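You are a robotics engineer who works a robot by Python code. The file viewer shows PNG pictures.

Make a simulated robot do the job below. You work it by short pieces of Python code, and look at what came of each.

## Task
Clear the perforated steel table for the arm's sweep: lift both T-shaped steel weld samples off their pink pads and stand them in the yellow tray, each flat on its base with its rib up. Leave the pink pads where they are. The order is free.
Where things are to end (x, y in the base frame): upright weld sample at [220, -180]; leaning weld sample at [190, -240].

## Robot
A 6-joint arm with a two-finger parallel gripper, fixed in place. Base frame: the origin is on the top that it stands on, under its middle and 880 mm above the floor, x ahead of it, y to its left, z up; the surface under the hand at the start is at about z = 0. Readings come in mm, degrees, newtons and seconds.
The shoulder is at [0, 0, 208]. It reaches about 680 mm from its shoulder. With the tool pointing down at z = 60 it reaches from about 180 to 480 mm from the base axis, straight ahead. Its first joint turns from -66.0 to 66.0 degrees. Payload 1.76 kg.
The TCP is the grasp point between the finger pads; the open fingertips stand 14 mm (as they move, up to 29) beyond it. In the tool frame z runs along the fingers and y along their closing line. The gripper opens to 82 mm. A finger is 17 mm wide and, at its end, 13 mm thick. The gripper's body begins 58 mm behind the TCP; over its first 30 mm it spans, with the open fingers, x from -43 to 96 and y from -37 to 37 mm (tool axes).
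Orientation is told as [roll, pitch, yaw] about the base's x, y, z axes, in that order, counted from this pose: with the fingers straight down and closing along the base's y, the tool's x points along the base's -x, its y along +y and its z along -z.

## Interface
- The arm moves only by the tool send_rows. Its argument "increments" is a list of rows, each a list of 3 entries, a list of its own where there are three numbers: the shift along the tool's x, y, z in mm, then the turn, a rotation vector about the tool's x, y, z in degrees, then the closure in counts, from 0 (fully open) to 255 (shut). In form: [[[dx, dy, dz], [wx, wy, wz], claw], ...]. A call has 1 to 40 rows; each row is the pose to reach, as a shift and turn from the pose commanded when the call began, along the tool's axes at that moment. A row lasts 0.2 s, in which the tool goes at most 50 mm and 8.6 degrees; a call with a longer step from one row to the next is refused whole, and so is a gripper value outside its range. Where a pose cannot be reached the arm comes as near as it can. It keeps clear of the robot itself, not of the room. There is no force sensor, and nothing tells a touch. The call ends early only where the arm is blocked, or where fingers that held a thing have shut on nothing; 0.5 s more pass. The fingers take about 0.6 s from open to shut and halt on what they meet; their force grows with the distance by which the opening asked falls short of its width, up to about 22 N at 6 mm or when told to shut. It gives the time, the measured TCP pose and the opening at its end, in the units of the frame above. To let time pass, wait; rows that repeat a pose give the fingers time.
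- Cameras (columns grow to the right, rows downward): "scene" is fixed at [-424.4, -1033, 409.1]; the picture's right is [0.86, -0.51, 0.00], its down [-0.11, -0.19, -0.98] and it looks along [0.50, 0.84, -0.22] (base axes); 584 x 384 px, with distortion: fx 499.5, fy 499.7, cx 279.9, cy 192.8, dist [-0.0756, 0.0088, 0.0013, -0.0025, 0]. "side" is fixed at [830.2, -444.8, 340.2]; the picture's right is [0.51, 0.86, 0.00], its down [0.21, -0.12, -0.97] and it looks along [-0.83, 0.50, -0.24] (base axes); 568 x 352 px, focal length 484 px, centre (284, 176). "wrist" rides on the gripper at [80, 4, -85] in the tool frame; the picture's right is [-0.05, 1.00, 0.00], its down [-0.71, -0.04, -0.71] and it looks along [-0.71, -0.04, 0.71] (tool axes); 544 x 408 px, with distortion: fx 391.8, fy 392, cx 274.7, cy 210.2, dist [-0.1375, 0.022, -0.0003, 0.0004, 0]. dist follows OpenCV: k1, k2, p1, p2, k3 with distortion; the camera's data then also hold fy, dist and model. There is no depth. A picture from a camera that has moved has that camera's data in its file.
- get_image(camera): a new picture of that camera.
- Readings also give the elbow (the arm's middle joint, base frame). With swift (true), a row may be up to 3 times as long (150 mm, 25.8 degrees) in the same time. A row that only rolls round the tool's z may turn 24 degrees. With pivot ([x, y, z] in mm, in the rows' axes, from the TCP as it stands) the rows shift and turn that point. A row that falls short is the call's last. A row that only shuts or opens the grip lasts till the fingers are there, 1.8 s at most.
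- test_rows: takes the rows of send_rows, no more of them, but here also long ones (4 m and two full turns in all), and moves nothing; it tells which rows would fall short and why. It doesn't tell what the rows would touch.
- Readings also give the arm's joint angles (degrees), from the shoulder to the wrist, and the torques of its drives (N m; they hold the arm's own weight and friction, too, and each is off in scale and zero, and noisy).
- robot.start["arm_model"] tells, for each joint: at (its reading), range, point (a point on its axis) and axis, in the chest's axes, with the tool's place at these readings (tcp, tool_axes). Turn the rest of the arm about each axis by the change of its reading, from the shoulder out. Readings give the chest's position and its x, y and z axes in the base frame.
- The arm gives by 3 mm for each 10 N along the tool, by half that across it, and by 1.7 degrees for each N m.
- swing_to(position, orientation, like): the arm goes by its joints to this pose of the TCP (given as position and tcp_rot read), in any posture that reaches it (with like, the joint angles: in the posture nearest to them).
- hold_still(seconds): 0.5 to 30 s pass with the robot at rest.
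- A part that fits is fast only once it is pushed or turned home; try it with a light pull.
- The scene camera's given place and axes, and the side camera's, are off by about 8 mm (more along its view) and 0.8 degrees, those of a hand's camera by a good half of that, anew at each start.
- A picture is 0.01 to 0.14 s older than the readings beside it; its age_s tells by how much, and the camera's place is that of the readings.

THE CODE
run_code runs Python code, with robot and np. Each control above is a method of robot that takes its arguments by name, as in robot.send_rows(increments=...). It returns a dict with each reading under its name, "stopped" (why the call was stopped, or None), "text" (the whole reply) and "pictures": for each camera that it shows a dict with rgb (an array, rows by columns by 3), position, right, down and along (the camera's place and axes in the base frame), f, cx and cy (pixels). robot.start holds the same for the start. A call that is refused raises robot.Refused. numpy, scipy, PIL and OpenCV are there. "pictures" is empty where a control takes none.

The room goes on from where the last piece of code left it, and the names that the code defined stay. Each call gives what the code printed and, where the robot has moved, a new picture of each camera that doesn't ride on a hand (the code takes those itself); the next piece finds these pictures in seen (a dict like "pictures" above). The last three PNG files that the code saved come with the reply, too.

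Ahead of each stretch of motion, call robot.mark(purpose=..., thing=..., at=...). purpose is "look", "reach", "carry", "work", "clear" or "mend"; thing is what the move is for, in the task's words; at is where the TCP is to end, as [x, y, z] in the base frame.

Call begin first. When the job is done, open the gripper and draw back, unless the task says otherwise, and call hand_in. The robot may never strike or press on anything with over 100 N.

Request:
begin()

```text
The code runs in /workdir/runs/start0.
time: 0.0
position: [236.3, -57.6, 345.3]
tcp_rot: [-0.1, 0.0, 0.0]
width: 82.0
joint angles: [13.7, -3.0, 0.0, 75.1, -0.2, 107.8, -13.5]
joint torques: [-0.36, -3.32, -0.5, -5.4, 0.07, 0.0, 0.0]
elbow: [11.7, -3.5, 439.9]
chest position: [0.4, -0.3, 208.7]
chest axes: [[1.0, 0.0002, 0.0], [-0.0002, 1.0, 0.0], [0.0, 0.0, 1.0]]
at 0 s; pictures: scene, side
```

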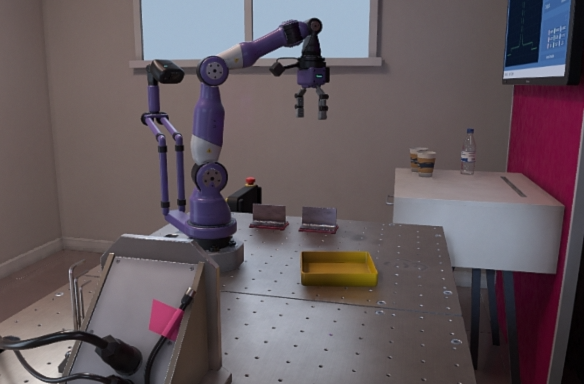

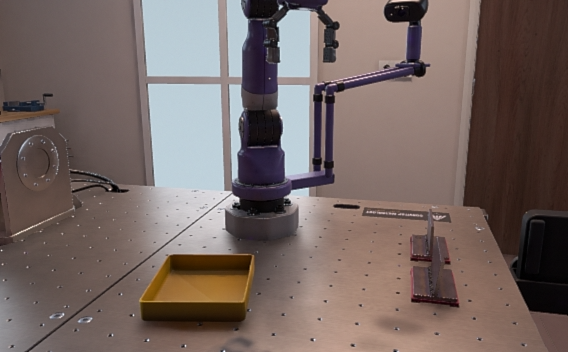

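```python
from PIL import Image
import cv2
print({k:v for k,v in robot.start.items() if k not in('pictures','text')})
P={}
for c in ['scene','side','wrist']:
    r=robot.get_image(camera=c)
    P[c]=r['pictures'][c]
    print(c,{k:v for k,v in P[c].items() if k!='rgb'})
def crop(p,box,s,name):
    im=Image.fromarray(np.asarray(p['rgb']).astype('uint8')).crop(box)
    im=im.resize((im.width*s,im.height*s),Image.BICUBIC); im.save(name)
crop(P['scene'],(235,190,395,300),7,'a.png')
crop(P['side'],(385,195,485,320),8,'b.png')
crop(P['wrist'],(0,0,544,408),2,'c.png')
```

```text
{'stopped': None, 'time': 0.0, 'position': [236.3, -57.6, 345.3], 'tcp_rot': [-0.1, 0.0, 0.0], 'width': 82.0, 'joint angles': [13.7, -3.0, 0.0, 75.1, -0.2, 107.8, -13.5], 'joint torques': [-0.36, -3.32, -0.5, -5.4, 0.07, 0.0, 0.0], 'elbow': [11.7, -3.5, 439.9], 'chest position': [0.4, -0.3, 208.7], 'chest axes': [[1.0, 0.0002, 0.0], [-0.0002, 1.0, 0.0], [0.0, 0.0, 1.0]], 'arm_model': {'at': [13.68, -2.99, 0.0, 75.09, -0.2, 107.81, -13.49], 'range': [[-64.0, 64.0], [-84.0, 118.0], [0.0, 0.0], [2.0, 147.0], [-84.0, 84.0], [-115.0, 115.0], [-172.0, 172.0]], 'point': [[0.0, 0.0, -108.0], [0.0, 0.0, 0.0], [-3.5, 0.9, 69.0], [12.3, -3.0, 231.4], [188.0, -45.8, 315.8], [235.8, -57.2, 331.7], [235.8, -57.3, 270.7]], 'axis': [[0.0, 0.0, -1.0], [0.2365, 0.9716, 0.0], [0.0, 0.0, 0.0], [0.2365, 0.9716, 0.0], [0.2986, -0.0727, -0.9516], [0.2333, 0.9724, -0.0011], [0.0013, -0.0014, -1.0]], 'slides': [False, False, False, False, False, False, False], 'tcp': [236.0, -57.5, 137.3], 'tool_axes': [[-1.0, 0.0001, -0.0013], [0.0001, 1.0, -0.0014], [0.0013, -0.0014, -1.0]]}}
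scene {'position': array([ -424.4, -1033. ,   409.1]), 'right': array([ 0.8601, -0.5101,  0.    ]), 'down': array([-0.1127, -0.19  , -0.9753]), 'along': array([ 0.4975,  0.8389, -0.2208]), 'f': 499.5, 'cx': 279.9, 'cy': 192.8, 'fy': 499.7, 'dist': array([-0.0756,  0.0088,  0.0013, -0.0025,  0.    ]), 'model': 'radial', 'age_s': 0.067}
side {'position': array([ 830.2, -444.8,  340.2]), 'right': array([0.5127, 0.8586, 0.    ]), 'down': array([ 0.2075, -0.1239, -0.9704]), 'along': array([-0.8331,  0.4975, -0.2416]), 'f': 483.6, 'cx': 284.0, 'cy': 176.0, 'age_s': 0.067}
wrist {'position': array([156.7, -53.1, 427.6]), 'right': array([5.350e-02, 9.986e-01, 1.000e-04]), 'down': array([ 0.7039, -0.0377,  0.7093]), 'along': array([ 0.7083, -0.0378, -0.7049]), 'f': 391.8, 'cx': 274.7, 'cy': 210.2, 'fy': 392.0, 'dist': array([-0.1375,  0.022 , -0.0003,  0.0004,  0.    ]), 'model': 'radial', 'age_s': 0.043}
at 0 s; pictures: a.png, b.png, c.png
```

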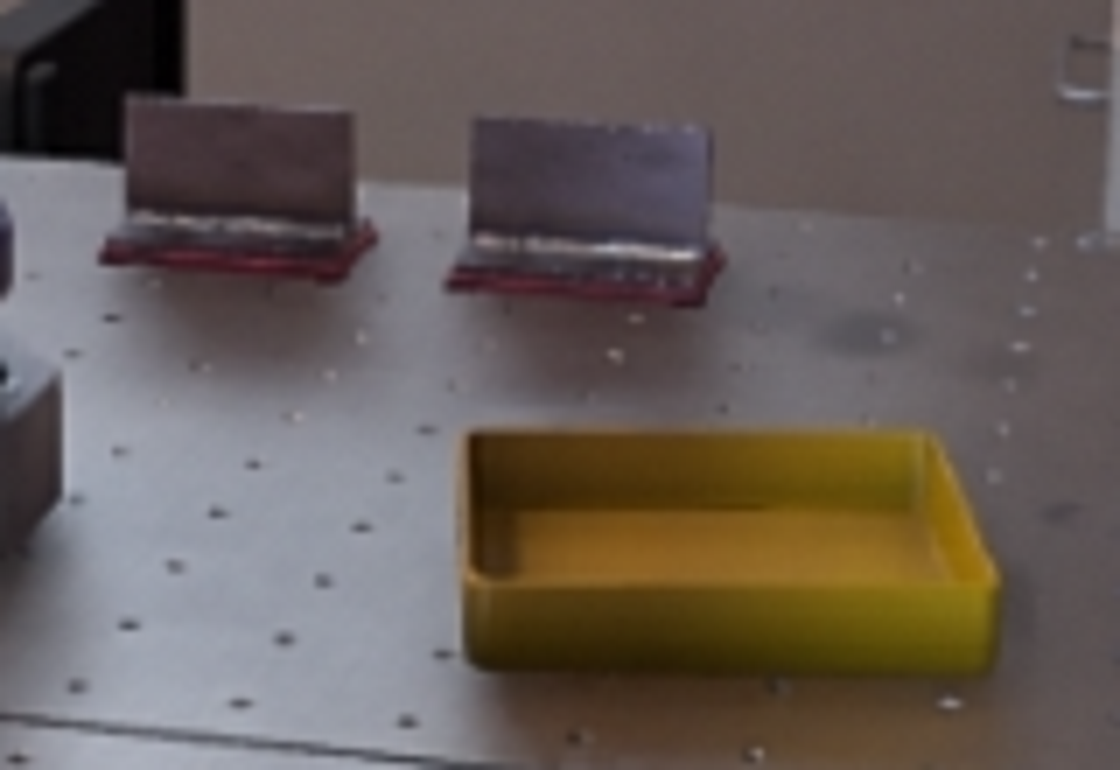

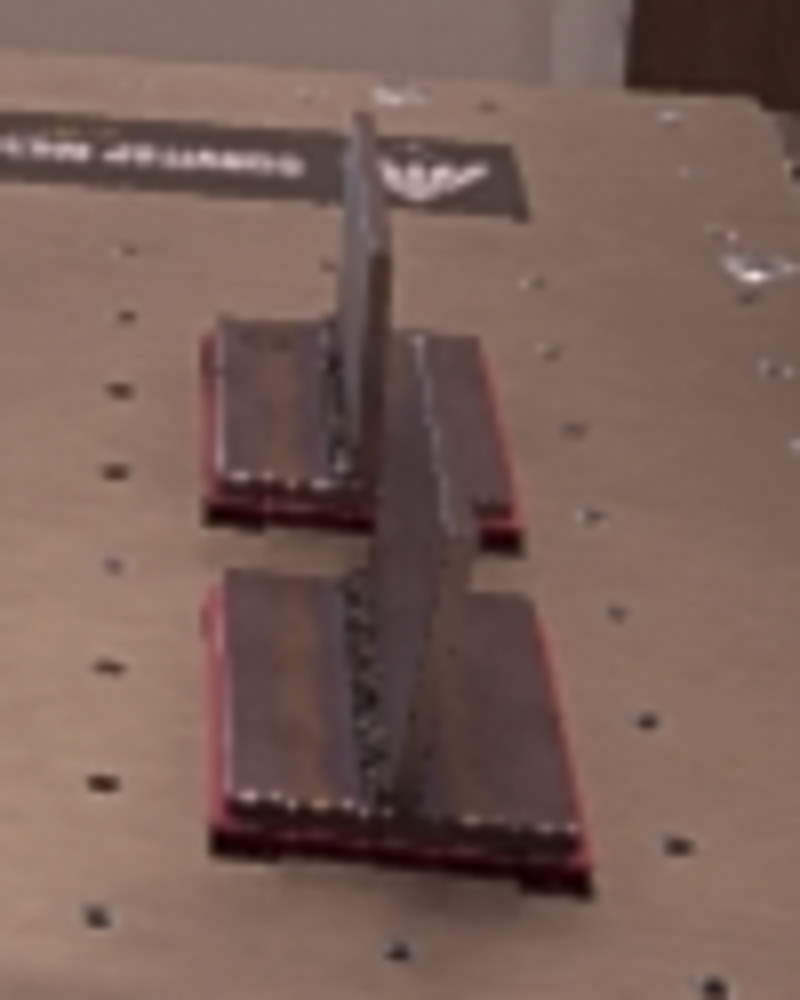

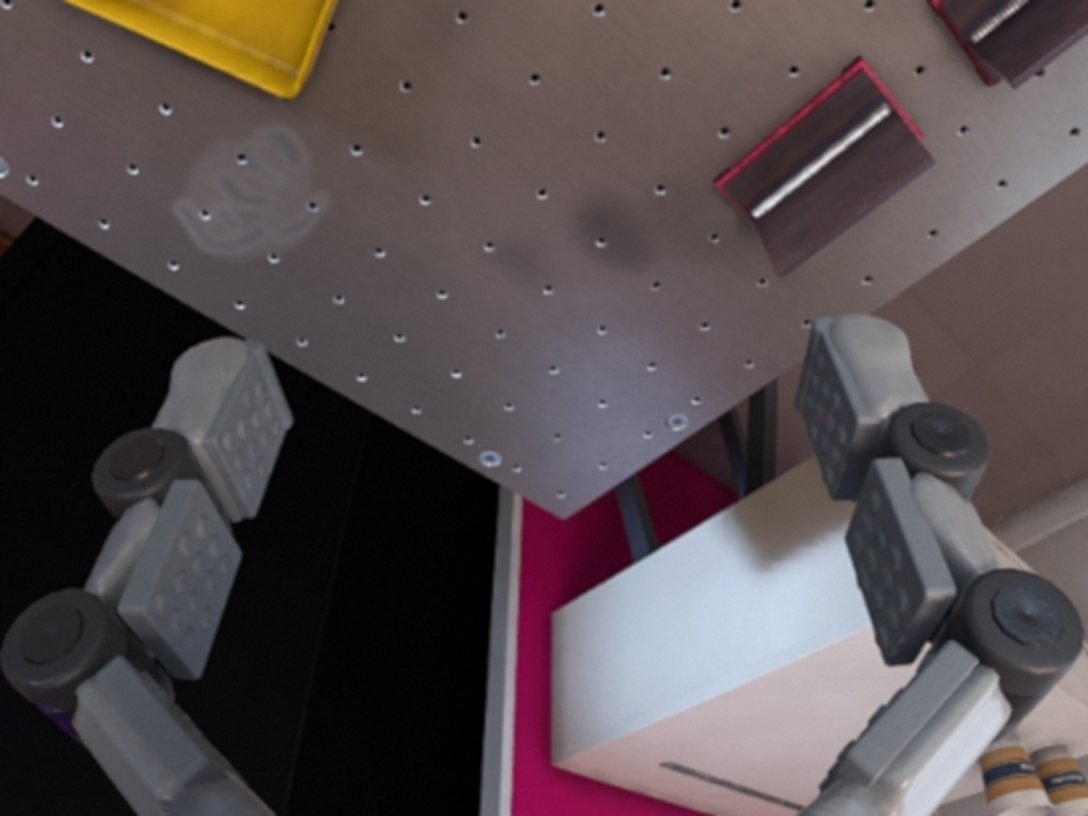

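```python
np.set_printoptions(precision=1,suppress=True)
def KD(p):
    return np.array([[p['f'],0,p['cx']],[0,p.get('fy',p['f']),p['cy']],[0,0,1.]]), np.array(p.get('dist',np.zeros(5)),float)
def Rm(p): return np.array([p['right'],p['down'],p['along']],float)
def ray(p,uv):
    K,D=KD(p); n=cv2.undistortPointsIter(np.array([[uv]],float),K,D,None,None,(3,50,1e-9))[0,0]
    d=Rm(p).T@np.array([n[0],n[1],1]); return np.array(p['position'],float),d/np.linalg.norm(d)
def onz(p,uv,z):
    o,d=ray(p,uv); return o+d*(z-o[2])/d[2]
def proj(p,X):
    K,D=KD(p); X=np.atleast_2d(X).astype(float); c=(X-p['position'])@Rm(p).T
    return cv2.projectPoints(c,np.zeros(3),np.zeros(3),K,D)[0][:,0]
def tri(obs):
    A=np.zeros((3,3));b=np.zeros(3)
    for p,uv in obs:
        o,d=ray(p,uv);M=np.eye(3)-np.outer(d,d);A+=M;b+=M@o
    X=np.linalg.solve(A,b)
    return X,[ (proj(p,X)[0]-uv) for p,uv in obs]
def un(box,s): return lambda x,y: np.array([box[0]+(x+.5)/s-.5,box[1]+(y+.5)/s-.5])
a=un((235,190),7);b=un((385,195),8);c=un((0,0),2)
S,D,W=P['scene'],P['side'],P['wrist']
print('lean top far',tri([(S,a(474,118)),(D,b(422,338)),(W,c(934,161))]))
print('lean top near',tri([(S,a(710,126)),(D,b(460,533)),(W,c(781,275))]))
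print('up top far',tri([(S,a(127,95)),(D,b(360,115))]))
print('up top near',tri([(S,a(355,110)),(D,b(380,252)),(W,c(1014,87))]))
print('pad lean c1',tri([(S,a(447,283)),(D,b(205,597)),(W,c(861,58))]))
print('pad lean c2',tri([(S,a(703,296)),(D,b(210,828)),(W,c(714,183))]))
for uv in [(205,597),(210,828),(592,868),(210,855),(592,897),(204,523),(522,552)]:
    print(uv,onz(D,b(*uv),0),onz(D,b(*uv),8))
crop(D,(125,240,275,335),7,'a.png')
crop(W,(340,0,544,150),6,'b.png')
crop(W,(20,0,190,70),6,'c.png')
```

```text
lean top far (array([341.1, 132. ,  59.9]), [array([-0.1, -2.2]), array([1.8, 2. ]), array([-2.6, -4.4])])
lean top near (array([410.4,  62.5,  61.4]), [array([ 0.1, -1.7]), array([1.1, 1.9]), array([-0.9, -3.2])])
up top far (array([230.7, 228.9,  59.7]), [array([-0.2, -1. ]), array([-0.3,  1.5])])
up top near (array([301.8, 162.9,  60.6]), [array([-0.3, -1.8]), array([1.7, 1.5]), array([-3.1, -3.6])])
pad lean c1 (array([311.6, 106.9,  -1.1]), [array([-0.3, -1.7]), array([1.2, 2. ]), array([-1.9, -2.5])])
pad lean c2 (array([385.4,  32.2,   1.3]), [array([-0. , -1.6]), array([0.4, 2.3]), array([-0.5, -2.1])])
(205, 597) [306.8 109.   -0. ] [319.2  96.    8. ]
(210, 828) [378.3  38.6   0. ] [388.9  27.3   8. ]
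(592, 868) [423.6  86.1   0. ] [433.1  73.6   8. ]
(210, 855) [385.5  31.4   0. ] [396.   20.2   8. ]
(592, 897) [430.5  77.8   0. ] [439.9  65.5   8. ]
(204, 523) [279.8 135.8   0. ] [292.7 122.2   8. ]
(522, 552) [325.  182.5   0. ] [336.8 167.7   8. ]
at 0 s; pictures: a.png, b.png, c.png
```

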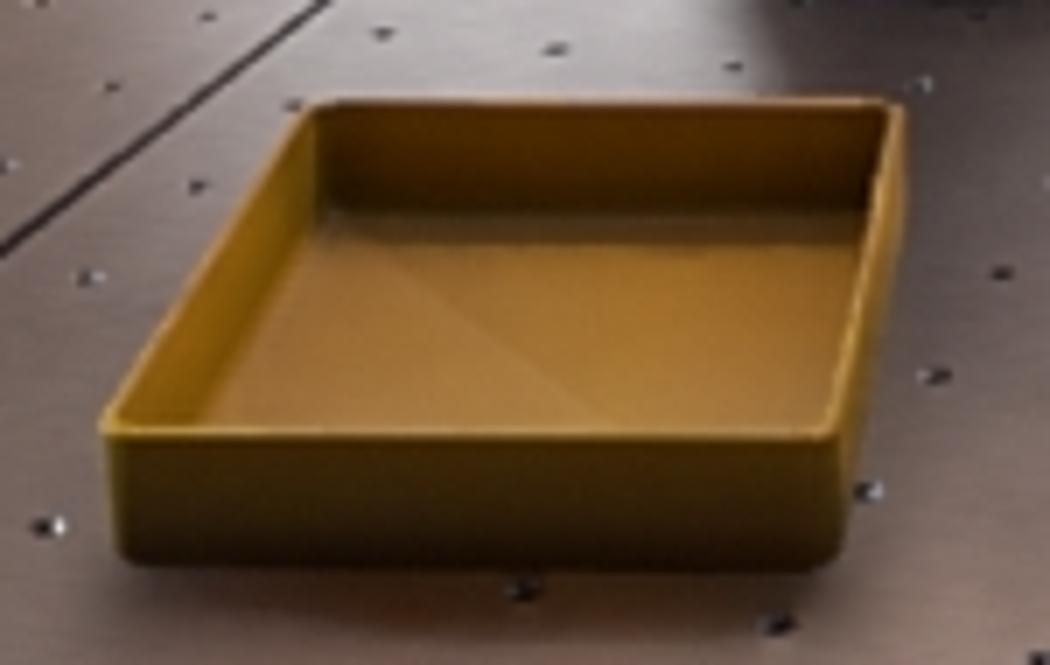

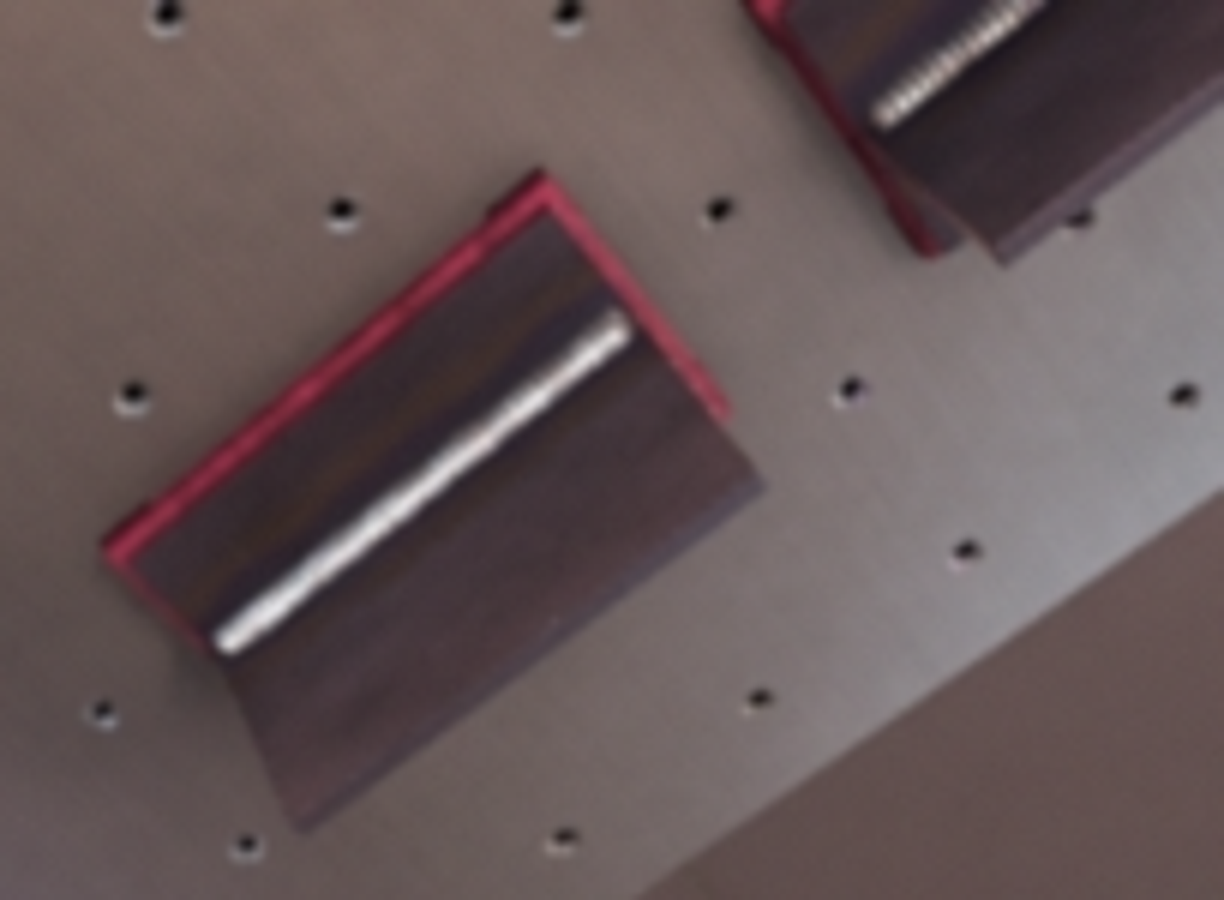

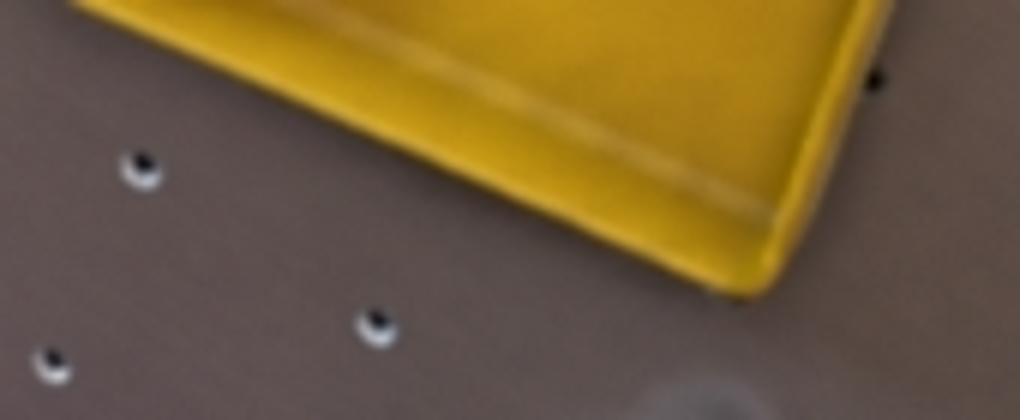

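```python
t=un((125,240),7); wb=un((340,0),6); wc=un((20,0),6)
print('tray A(-x,+y)',tri([(S,a(462,429)),(D,t(905,99))]))
print('tray B(+x,+y)',tri([(S,a(933,429)),(D,t(838,440)),(W,wc(765,308))]))
print('tray C(+x,-y)',tri([(S,a(1004,586)),(D,t(95,436))]))
print('tray D(-x,-y)',tri([(S,a(464,586)),(D,t(310,100))]))
holes=[(462,16),(599,9),(735,6),(869,6),(406,86),(535,78),(665,73),(794,71),(920,69),(357,150),(477,142),(601,135),(724,132),(964,130),(426,199),(542,193),(660,189),(489,246),(601,242),(714,238),(313,206),(242,159),(166,108),(87,55),(57,121),(133,169),(205,215),(274,258),(380,252),(339,299),(442,294),(548,290),(656,286),(762,282),(868,280),(933,233),(1002,183),(1074,131)]
for h in holes: print(h,onz(W,c(*h),0))
crop(S,(150,0,400,160),5,'a.png')
crop(D,(220,0,380,110),7,'b.png')
crop(D,(0,176,568,352),3,'c.png')
```

```text
tray A(-x,+y) (array([ 176.1, -112.3,   25.1]), [array([-0.5, -1.1]), array([-0.5,  1.5])])
tray B(+x,+y) (array([ 311.2, -195.8,   25.7]), [array([ 0.7, -1.1]), array([-0.2,  1. ]), array([ 0.7, -2.4])])
tray C(+x,-y) (array([ 235.2, -313.7,   24.8]), [array([-0.2, -0.3]), array([-0.3,  0.5])])
tray D(-x,-y) (array([ 101.4, -229.5,   24.4]), [array([-0.3, -0.7]), array([-0.3,  0.8])])
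(462, 16) [ 284.1 -106.     0. ]
(599, 9) [284.6 -34.4   0. ]
(735, 6) [285.4  36.6   0. ]
(869, 6) [285.8 108.4   0. ]
(406, 86) [ 319.8 -141.5    0. ]
(535, 78) [320. -70.  -0.]
(665, 73) [320.5   1.2   0. ]
(794, 71) [321.1  72.6   0. ]
(920, 69) [320.2 144.4   0. ]
(357, 150) [ 355.8 -176.8    0. ]
(477, 142) [ 355.9 -105.9    0. ]
(601, 135) [355.5 -34.3   0. ]
(724, 132) [356.4  36.6  -0. ]
(964, 130) [356.9 180.5   0. ]
(426, 199) [ 390.9 -141.2    0. ]
(542, 193) [391.1 -70.4  -0. ]
(660, 189) [391.8   0.9   0. ]
(489, 246) [ 426.8 -106.3    0. ]
(601, 242) [427.6 -35.1   0. ]
(714, 238) [427.8  36.6   0. ]
(313, 206) [ 390.5 -212.2    0. ]
(242, 159) [ 355.5 -247.6    0. ]
(166, 108) [ 319.4 -283.3    0. ]
(87, 55) [ 283.4 -318.8    0. ]
(57, 121) [ 319.  -354.5    0. ]
(133, 169) [ 355.  -318.7    0. ]
(205, 215) [ 390.8 -283.6    0. ]
(274, 258) [ 426.1 -247.9    0. ]
(380, 252) [ 426.7 -176.9    0. ]
(339, 299) [ 461.8 -212.5    0. ]
(442, 294) [ 462.2 -141.7    0. ]
(548, 290) [463.1 -70.7   0. ]
(656, 286) [463.4   1.    0. ]
(762, 282) [463.1  71.8   0. ]
(868, 280) [464.  144.3   0. ]
(933, 233) [428. 180.   0.]
(1002, 183) [392.  215.8   0. ]
(1074, 131) [356.6 251.7   0. ]
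at 0 s; pictures: a.png, b.png, c.png
```

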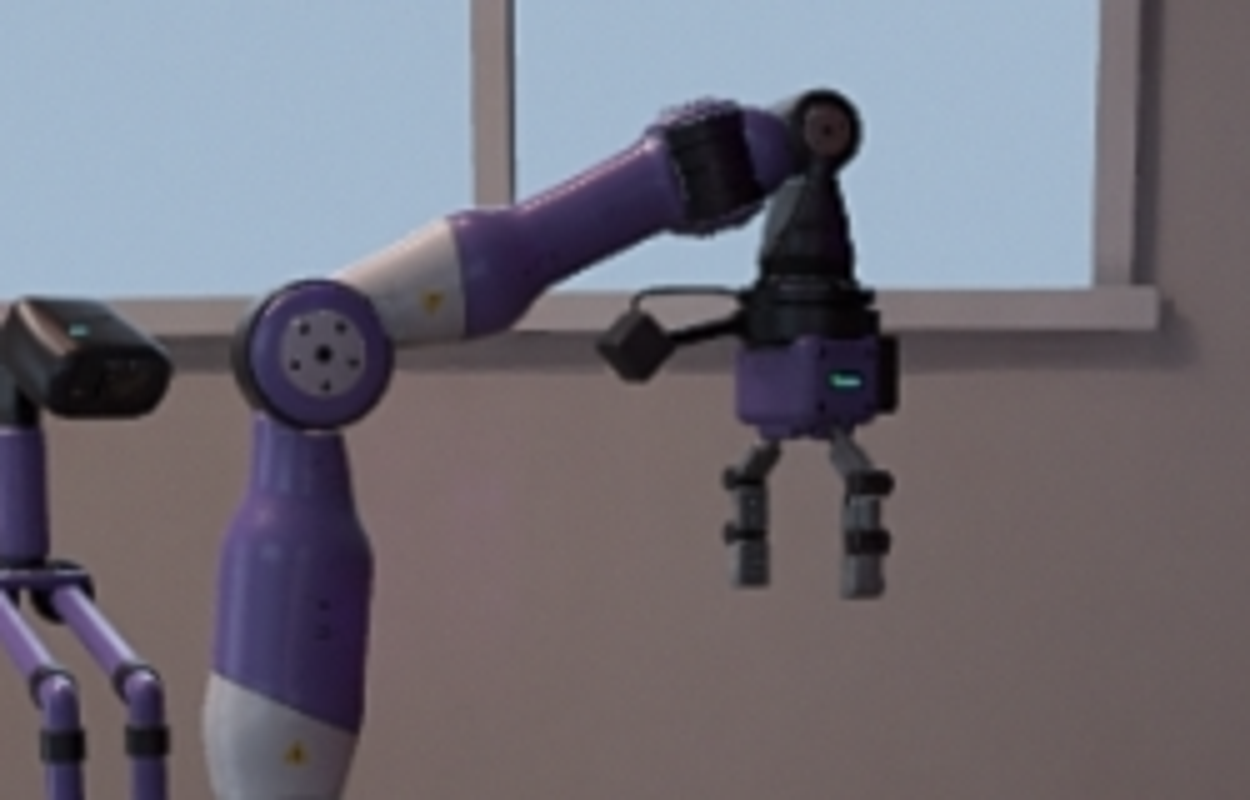

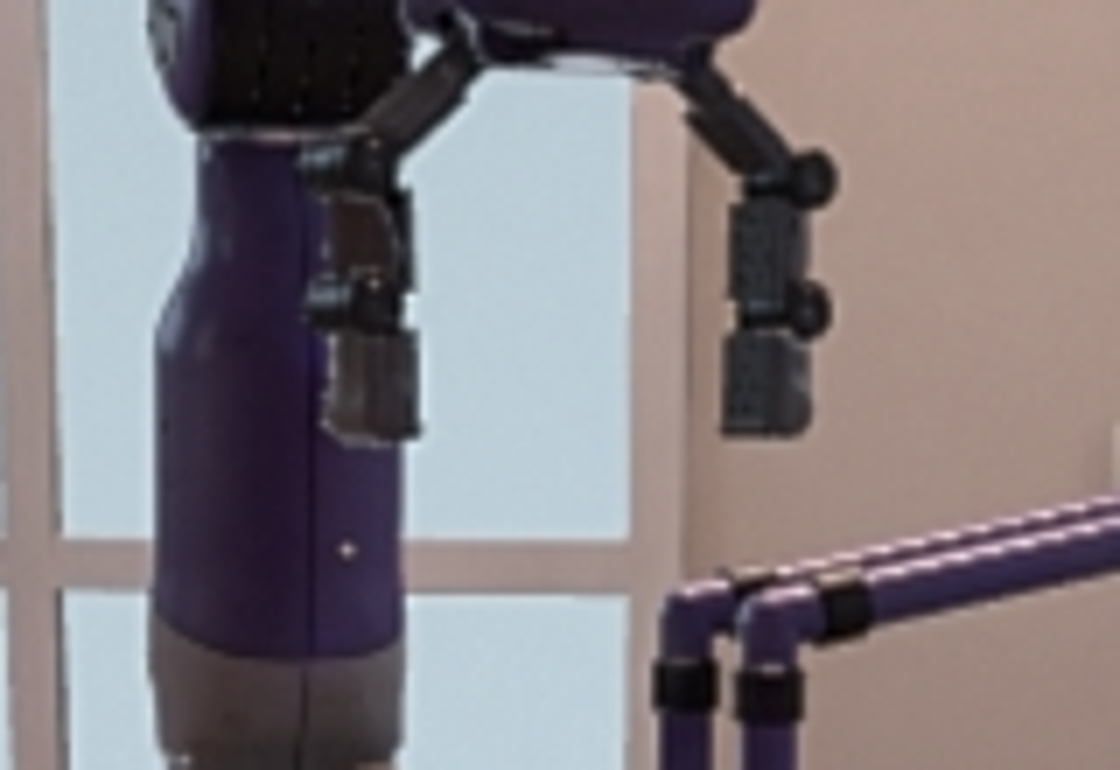

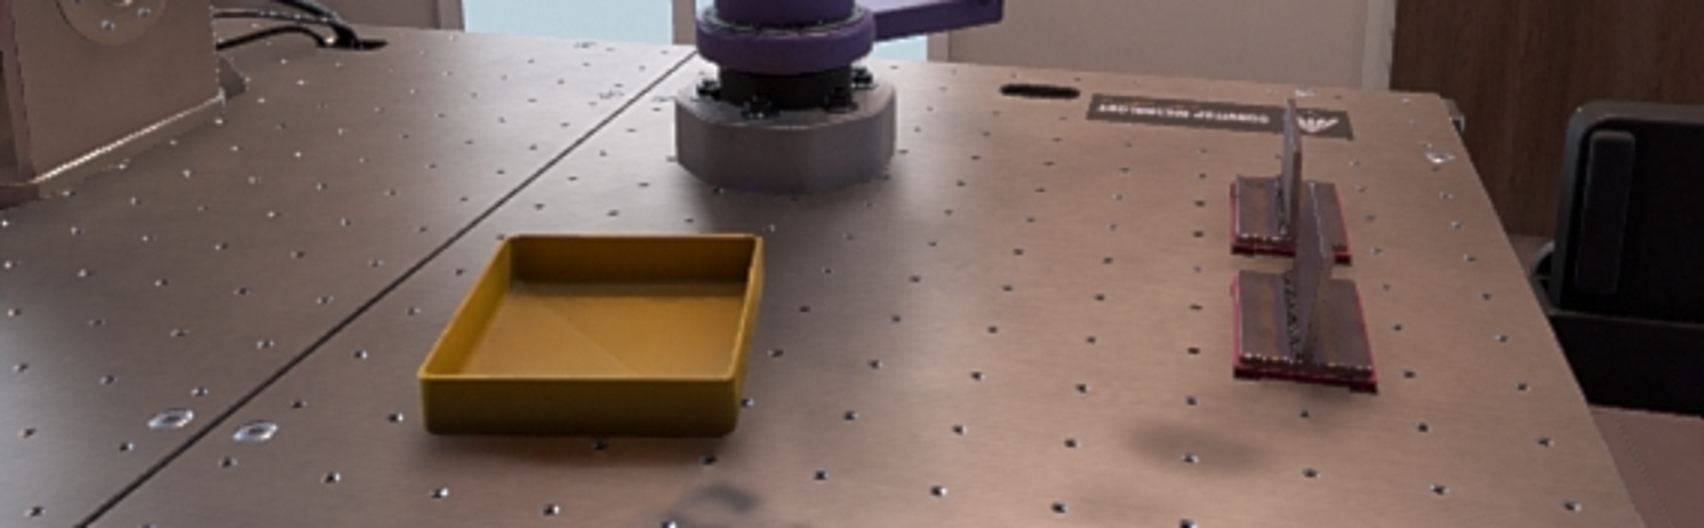

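```python
from PIL import ImageDraw
from scipy.spatial.transform import Rotation as Ro
from scipy.optimize import least_squares
def ov(p,box,s,name,pts=(),lines=(),gain=1.0):
    arr=np.clip((np.asarray(p['rgb'])/255.)**(1/gain)*255,0,255).astype('uint8')
    im=Image.fromarray(arr).crop(box); im=im.resize((im.width*s,im.height*s),Image.BICUBIC); d=ImageDraw.Draw(im)
    f=lambda X:[tuple((q-np.array(box[:2])+.5)*s-.5) for q in proj(p,X)]
    if len(pts):
        for x,y in f(np.array(pts)): d.ellipse([x-3,y-3,x+3,y+3],outline=(0,255,0))
    for l in lines: d.line(f(np.array(l)),fill=(0,255,255))
    im.save(name)
def grid(g,ij):
    ij=np.atleast_2d(ij);th=np.radians(g[2]);u=np.array([np.cos(th),np.sin(th)]);v=np.array([-u[1],u[0]])
    xy=np.array(g[:2])+50*(ij[:,:1]*u+ij[:,1:]*v); return np.c_[xy,np.zeros(len(ij))]
g0=[320,-70,45]
IJ=np.array([(i,j) for i in range(-14,6) for j in range(-5,10)])
G=grid(g0,IJ)
T0=np.array(robot.start['position'])
tips=[T0+[sx*8.5,sy*41,-14] for sx in(-1,1) for sy in (-1,1)]
ov(D,(0,176,568,352),3,'a.png',G)
ov(S,(200,200,480,384),5,'b.png',G)
ov(D,(220,0,380,110),7,'c.png',tips)
print([(q-np.array([150,0])+.5)*5-.5 for q in proj(S,np.array(tips))])
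print(proj(W,np.array(tips))*2+.5)
```

```text
[array([837.9, 578.4]), array([740. , 568.1]), array([868.5, 577.2]), array([769.6, 567. ])]
[[283.1 314.8]
 [814.6 291.7]
 [311.3 394.1]
 [796.6 374.9]]
at 0 s; pictures: a.png, b.png, c.png
```

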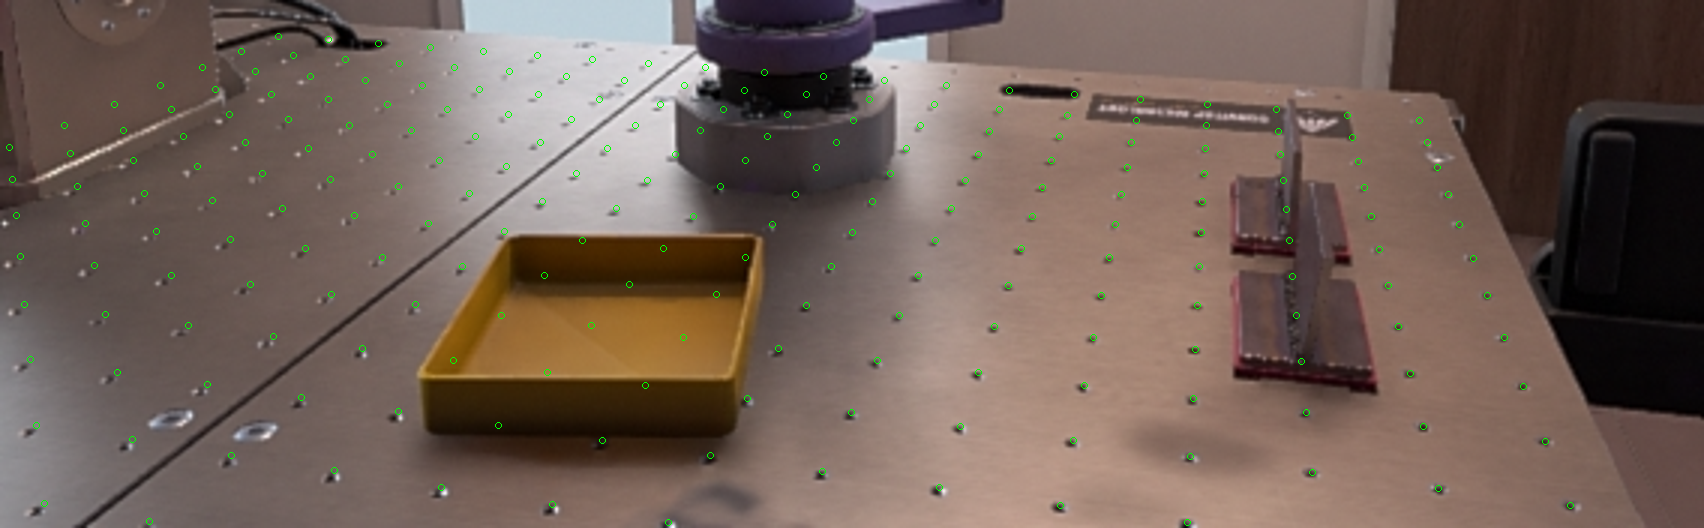

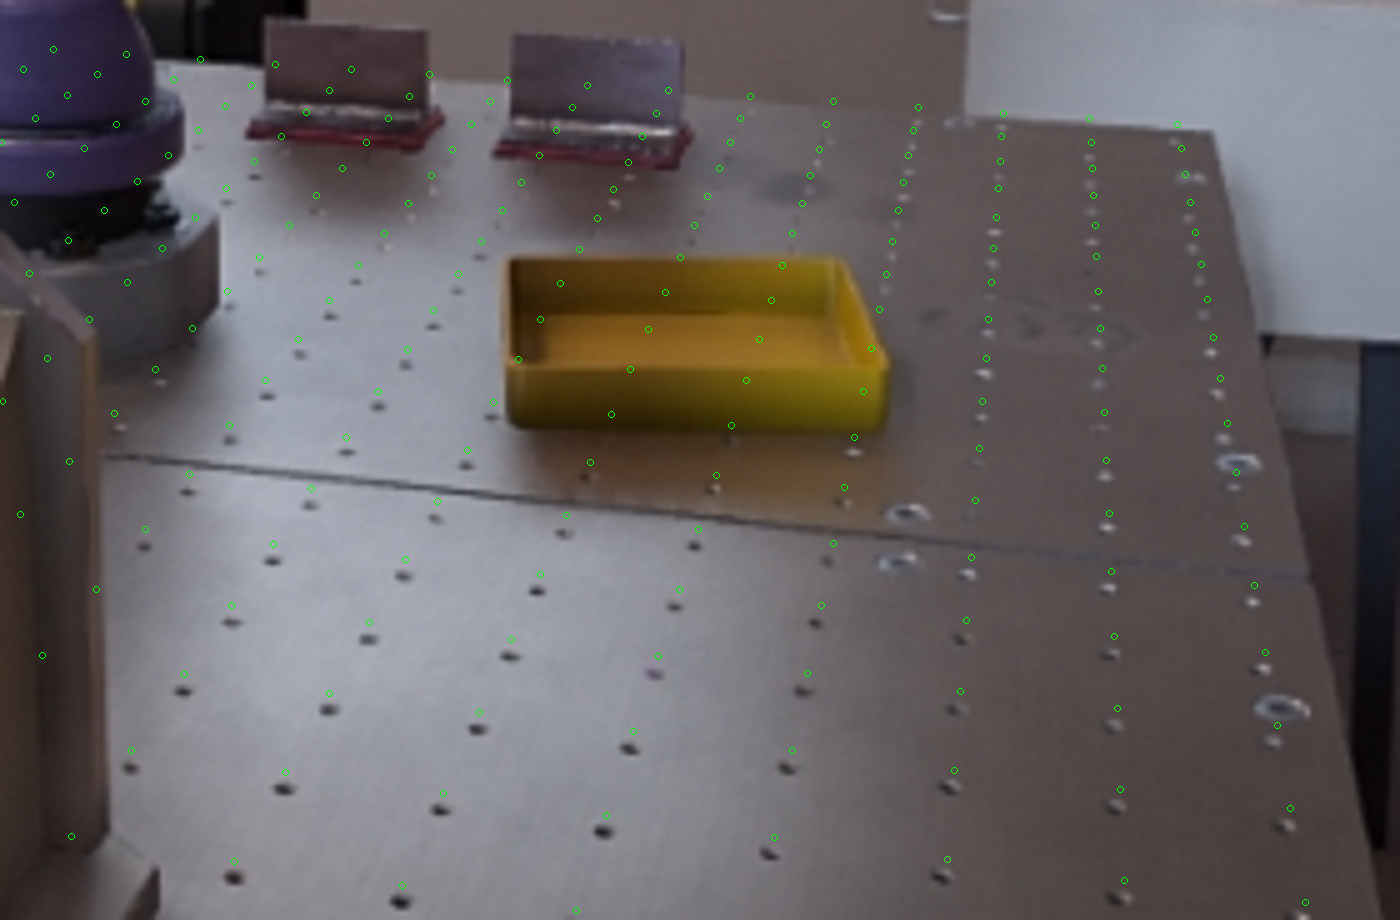

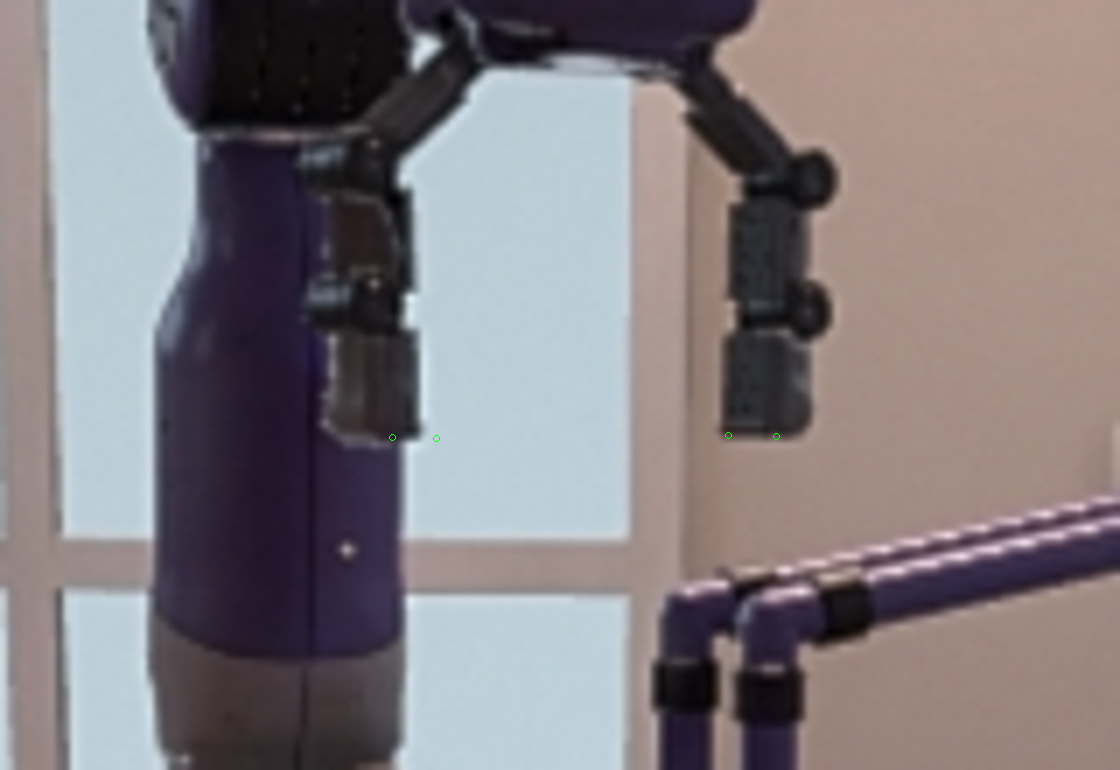

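```python
d3=un((0,176),3); s5=un((200,200),5)
hd=[(332,478),(440,493),(551,510),(820,475),(939,491),(1059,508),(1189,458),(1311,473),(1439,490),(1570,507),(1423,427),(1543,442),(1191,400),(1082,387),(977,376),(875,364),(776,353),(804,309),(896,319),(992,329),(1194,351),(1197,307),(1099,297),(1007,288),(361,354),(299,404),(228,462),(1410,374),(1522,386),(1486,296),(1502,338),(1200,234),(849,237),(769,228),(613,213),(539,206),(126,447),(36,511),(28,433),(243,291),(165,282)]
hs=[(401,902),(234,878),(603,832),(441,810),(284,789),(131,768),(769,854),(941,877),(630,749),(477,729),(329,710),(183,691),(787,769),(511,656),(368,639),(231,622),(537,591),(674,607),(815,623),(273,560),(694,546),(466,465),(346,452),(378,406),(266,396),(330,316),(433,326),(254,177),(1107,527),(1242,541),(1253,602),(1108,588),(854,452),(984,374),(1211,353),(614,203),(993,264),(1092,242)]
IJ=np.array([(i,j) for i in range(-18,10) for j in range(-10,14)]);G=grid(g0,IJ)
def assoc(p,uvs,off=(0,0),G=G):
    out=[]
    for uv in uvs:
        X=onz(p,np.array(uv)-off,0);out.append(IJ[np.argmin(np.linalg.norm(G-X,axis=1))])
    return np.array(out),np.array(uvs)
H={'S':assoc(S,[s5(*h) for h in hs],(0,3)),'D':assoc(D,[d3(*h) for h in hd],(0,1)),'W':assoc(W,[c(*h) for h in holes])}
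def adj(p,x):
    q=dict(p);R=Rm(p);q['position']=np.array(p['position'])+R.T@x[:3]
    R2=Ro.from_rotvec(np.radians(x[3:6])).as_matrix()@R
    q['right'],q['down'],q['along']=R2;return q
R0=np.diag([-1.,1,-1])
def Rt(rpy): return Ro.from_euler('xyz',rpy,degrees=True).as_matrix()@R0
Rs=Rt(robot.start['tcp_rot'])
ties=[[('S',a(474,118)),('D',b(422,338)),('W',wb(762,478))],[('S',a(710,126)),('D',b(460,533)),('W',wb(298,825))],[('S',a(127,95)),('D',b(360,115))],[('S',a(355,110)),('D',b(380,252)),('W',wb(1000,257))],
[('S',a(447,280)),('D',b(205,597)),('W',wb(545,178))],[('S',a(703,294)),('D',b(210,828)),('W',wb(103,552))],
[('S',a(462,429)),('D',t(905,99))],[('S',a(933,429)),('D',t(838,440)),('W',wc(765,308))],[('S',a(1004,586)),('D',t(95,436))],[('S',a(464,586)),('D',t(310,100))]]
f7=un((220,0),7);f5=un((150,0),5)
ft=[('D',(-1,-1),f7(421,437)),('D',(1,1),f7(723,435)),('S',(-1,1),f5(769,586)),('S',(1,-1),f5(841,598)),('W',(1,-1),c(262,345)),('W',(-1,-1),c(293,420)),('W',(1,1),c(812,322)),('W',(-1,1),c(796,402))]
def cams(x): return {'S':adj(S,x[0:6]),'D':adj(D,x[6:12]),'W':adj(W,x[12:18])}
def res(x,v=False):
    C=cams(x);r=[x[0:6]/[5,5,8,.5,.5,.5],x[6:12]/[5,5,8,.5,.5,.5],x[12:18]/[3,3,4,.3,.3,.3],(x[21:24]-[8.5,41.5,14])/[1,2,1],[x[24]/1.]]
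    for k,(ij,uv) in H.items():
        e=(proj(C[k],grid(x[18:21],ij)+[0,0,x[24]])-uv);r.append(e.ravel()/.5)
        if v: print(k,np.round(e.std(0),2).tolist())
    for k,s,uv in ft:
        e=proj(C[k],T0+Rs@(np.array([s[0],s[1],1])*x[21:24]))[0]-uv; r.append(e/(1.5 if k=='W' else .5))
        if v: print(k,s,e)
    for ti in ties:
        X,e=tri([(C[k],uv) for k,uv in ti]); r.append(np.ravel(e)/.7)
        if v: print(X,np.ravel(e))
    return np.concatenate(r)
x0=np.r_[np.zeros(18),g0,8.5,41,14,0]
sol=least_squares(res,x0,diff_step=None,x_scale=1.0);xs=sol.x
print(np.round(xs,2).tolist());res(xs,True);C=cams(xs)
print(np.round(np.sqrt(np.diag(np.linalg.inv(sol.jac.T@sol.jac))),2).tolist())
print((proj(C['D'],[0,0,90])-[0,176]+.5)*3-.5)
```

```text
[0.31, -3.53, -5.15, -0.2, 0.08, -0.05, -1.79, 0.96, 2.86, -0.19, -0.25, -0.22, 2.15, -4.7, 1.7, 0.22, 0.13, 0.24, 318.43, -69.6, 44.99, 8.22, 41.82, 13.45, -0.21]
S [0.26, 0.18]
D [0.41, 0.16]
W [0.22, 0.28]
D (-1, -1) [0.3 0.3]
D (1, 1) [0.1 0.2]
S (-1, 1) [ 0.2 -0.5]
S (1, -1) [-0.  -0.5]
W (1, -1) [ 0.1 -0.5]
W (-1, -1) [-0.6 -0.4]
W (1, 1) [0.5 0.1]
W (-1, 1) [-0.5 -0.3]
[339.1 131.4  63.5] [-0.  -0.3  0.4  0.2 -0.5 -0.7]
[408.3  61.9  64.9] [ 0.1  0.1 -0.2 -0.3  0.4  0.1]
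[230.8 231.4  64.3] [ 0.   0.2  0.1 -0.4]
[300.1 161.8  64.4] [-0.   0.   0.1 -0.2 -0.2  0.1]
[310.5 106.2   4. ] [ 0.   0.   0.3 -0.3 -0.2 -0.2]
[383.8  32.1   5.9] [-0.   0.  -0.1 -0.1  0.2  0.3]
[ 176.9 -110.3   29.7] [-0.1 -0.3 -0.1  0.3]
[ 310.4 -193.9   29.6] [ 0.2  0.1  0.2 -0.5  0.1 -0.3]
[ 237.  -311.7   29.4] [ 0.1  0.1  0.1 -0.3]
[ 102.5 -226.8   28.8] [-0.  -0.1 -0.   0.1]
[3.03, 1.25, 1.1, 0.05, 0.14, 0.08, 1.9, 1.16, 0.79, 0.08, 0.15, 0.05, 0.38, 0.62, 0.69, 0.1, 0.12, 0.11, 0.69, 0.53, 0.14, 0.28, 0.28, 0.71, 0.71]
[[784.   27.7]]
at 0 s; pictures: none, as the robot has not moved
```

```python
S2,D2,W2=C['S'],C['D'],C['W']
u=np.array([1,-1,0])/2**.5; n=np.array([1,1,0])/2**.5; Z=np.array([0,0,1.])
def onpl(p,uv,X0,nn):
    o,d=ray(p,uv);return o+d*((X0-o)@nn)/(d@nn)
def un_(X): return np.array([X@u,X@n,X[2]])
for X in ([339.1,131.4,63.5],[408.3,61.9,64.9],[230.8,231.4,64.3],[300.1,161.8,64.4]): print(un_(np.array(X)))
print('lean end')
for uv in [(228,795),(580,828),(228,820),(578,858),(210,828),(210,855),(592,868),(592,897),(450,532),(472,535),(395,790),(420,795)]:
    print(uv,un_(onpl(D2,b(*uv),u*246,u)))
print('up end')
for uv in [(222,476),(510,503),(222,495),(370,250),(390,252),(357,470),(378,470)]:
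    print(uv,un_(onpl(D2,b(*uv),u*98.5,u)))
print('wrist')
for uv in [(548,207),(125,570),(622,322),(228,642),(878,118),(783,20)]: print(uv,un_(onz(W2,wb(*uv),14)))
crop(D,(400,225,470,315),12,'a.png')
ov(D2,(400,200,470,315),10,'b.png',gain=1.8)
```

```text
[146.9 332.7  63.5]
[244.9 332.5  64.9]
[ -0.4 326.8  64.3]
[ 97.8 326.6  64.4]
lean end
(228, 795) [246.  297.1  11.2]
(580, 828) [246.  356.4  12.1]
(228, 820) [246.  297.4   6.4]
(578, 858) [246.  356.5   6.4]
(210, 828) [246.  294.4   4.4]
(210, 855) [246.  294.7  -0.8]
(592, 868) [246.  359.    4.8]
(592, 897) [246.  359.4  -0.7]
(450, 532) [246. 331.  65.]
(472, 535) [246.  334.7  64.8]
(395, 790) [246.  325.3  15.6]
(420, 795) [246.  329.5  15.2]
up end
(222, 476) [ 98.5 297.6  11.3]
(510, 503) [ 98.5 356.3  11. ]
(222, 495) [ 98.5 297.9   7. ]
(370, 250) [ 98.5 324.4  64.5]
(390, 252) [ 98.5 328.4  64.4]
(357, 470) [ 98.5 325.1  15.4]
(378, 470) [ 98.5 329.3  15.8]
wrist
(548, 207) [147.  294.6  14. ]
(125, 570) [246.1 295.5  14. ]
(622, 322) [149.5 322.6  14. ]
(228, 642) [242.3 322.9  14. ]
(878, 118) [ 95.1 322.9  14. ]
(783, 20) [ 98.7 296.   14. ]
at 0 s; pictures: a.png, b.png
```

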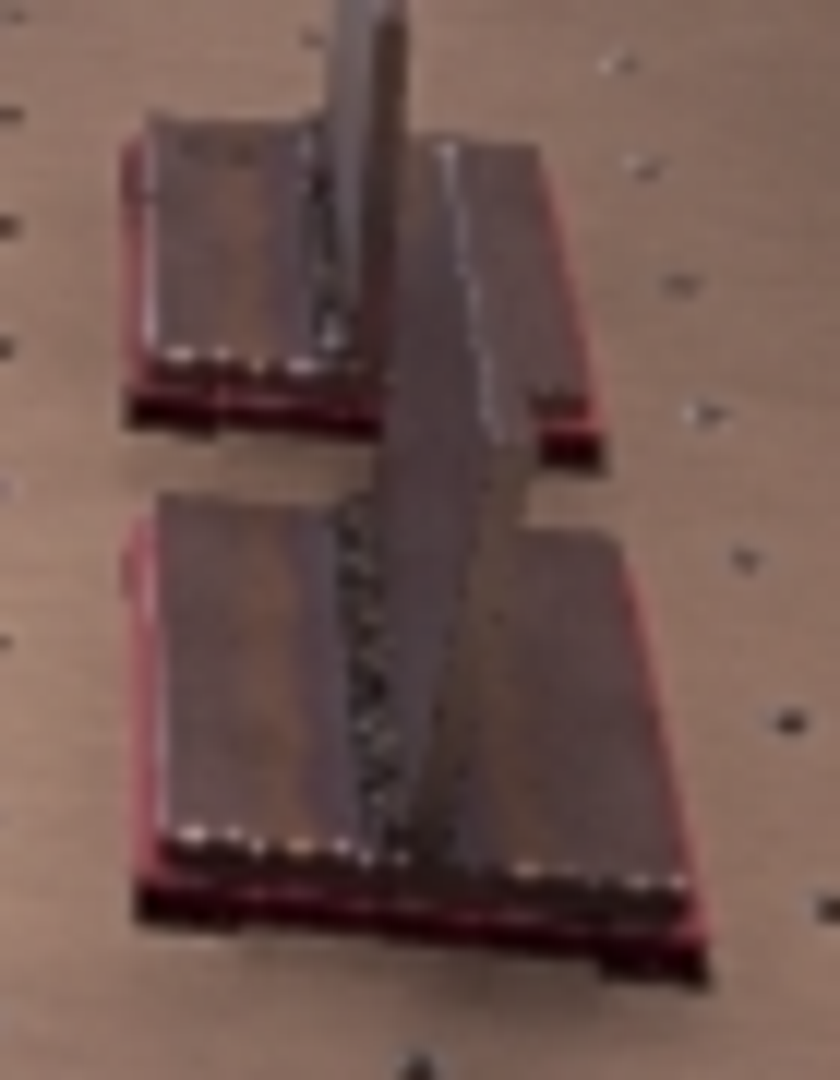

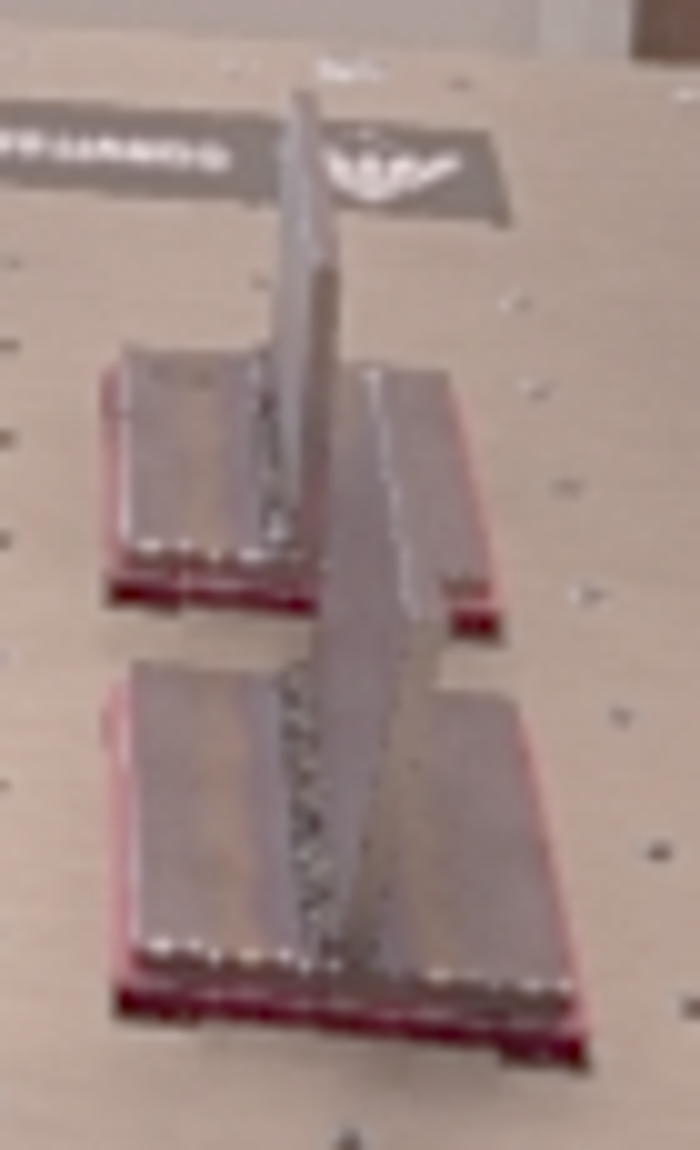

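```python
print('head',tri([(S2,(165,72)),(D2,(405,10))]))
Tc=np.array([206.7,-210.7,0]);th=np.radians(-32.2);tl=np.array([np.cos(th),np.sin(th),0]);tm=np.array([-tl[1],tl[0],0])
def rect(c0,e1,e2,h1,h2,z): return [c0+e1*h1*s1+e2*h2*s2+Z*z for s1,s2 in[(1,1),(1,-1),(-1,-1),(-1,1),(1,1)]]
L=[rect(Tc,tl,tm,79,69.5,29.5),rect(Tc,tl,tm,76,66,2.5)]
ov(D2,(125,240,275,335),7,'a.png',lines=L,gain=1.6)
ov(S2,(290,240,390,295),10,'b.png',lines=L,gain=1.6)
ov(W2,(20,0,190,70),6,'c.png',lines=L)
cmd={'p':T0.copy(),'R':Rt([0,0,0])}
def rows_from(poses):
    out=[]
    for p,R,g in poses:
        out.append([(cmd['R'].T@(p-cmd['p'])).tolist(),np.degrees(Ro.from_matrix(cmd['R'].T@R).as_rotvec()).tolist(),int(round(g))])
    return out
def show(r): print({k:r[k] for k in('stopped','time','position','tcp_rot','width','joint angles','joint torques')})
def send(poses):
    r=robot.send_rows(increments=rows_from(poses));cmd['p']=poses[-1][0].copy();cmd['R']=poses[-1][1].copy();show(r);return r
def steps(poses):
    ps=[cmd['p']]+[q[0] for q in poses];Rs_=[cmd['R']]+[q[1] for q in poses]
    print(np.linalg.norm(np.diff(ps,axis=0),axis=1),np.array([np.degrees(Ro.from_matrix(x.T@y).magnitude()) for x,y in zip(Rs_,Rs_[1:])]))
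def slerp(Ra,Rb,s): return Ra@Ro.from_rotvec(Ro.from_matrix(Ra.T@Rb).as_rotvec()*s).as_matrix()
ss=lambda s:(lambda x:x*x*(3-2*x))(np.clip(s,0,1))
def bez(pts,N=400):
    from math import comb
    k=len(pts)-1;s=np.linspace(0,1,N)[:,None]
    return sum(comb(k,i)*s**i*(1-s)**(k-i)*np.array(pts[i],float) for i in range(k+1))
def along(curve,N,Ra,Rb,ga,gb,rr=(0,1),gr=(0,1)):
    Ls=np.r_[0,np.cumsum(np.linalg.norm(np.diff(curve,axis=0),axis=1))];Ls/=Ls[-1];out=[]
    for i in range(1,N+1):
        s=ss(i/N);p=np.array([np.interp(s,Ls,curve[:,k]) for k in range(3)])
        out.append((p,slerp(Ra,Rb,np.clip((s-rr[0])/(rr[1]-rr[0]),0,1)),ga+(gb-ga)*np.clip((s-gr[0])/(gr[1]-gr[0]),0,1)))
    return out
al=6.5
RL=Rt([-al,0,-45]);print(np.round(RL,3).tolist())
upL=-RL[:,2]
gL=u*196+n*326.9+Z*10.5+upL*49.8
pre=gL+upL*60
print(gL,pre)
path=along(bez([cmd['p'],(cmd['p']+pre)/2+[20,20,20],pre+upL*70,pre]),12,cmd['R'],RL,0,130)
steps(path);print(robot.test_rows(increments=rows_from(path+[(gL,RL,130)]))['text'])
```

```text
head (array([ 21.3, 347.6, 439.8]), [array([-0. ,  0.9]), array([ 0.1, -1.4])])
[[-0.707, 0.703, -0.08], [0.707, 0.703, -0.08], [0.0, -0.113, -0.994]]
[373.7  96.5  60. ] [378.5 101.3 119.6]
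[ 6.3 17.5 26.5 33.2 37.7 39.9 39.9 37.7 33.2 26.4 17.5  6.3] [0.9 2.5 3.7 4.7 5.3 5.6 5.6 5.3 4.7 3.7 2.5 0.9]
would fall short: row 12, 13 (row 12: joint 4 at its end (1 is at the shoulder); short by 8.0 mm and 1.0 degrees; another posture of the arm reaches the last pose)
at 0 s; pictures: scene, side, a.png, b.png, c.png
```

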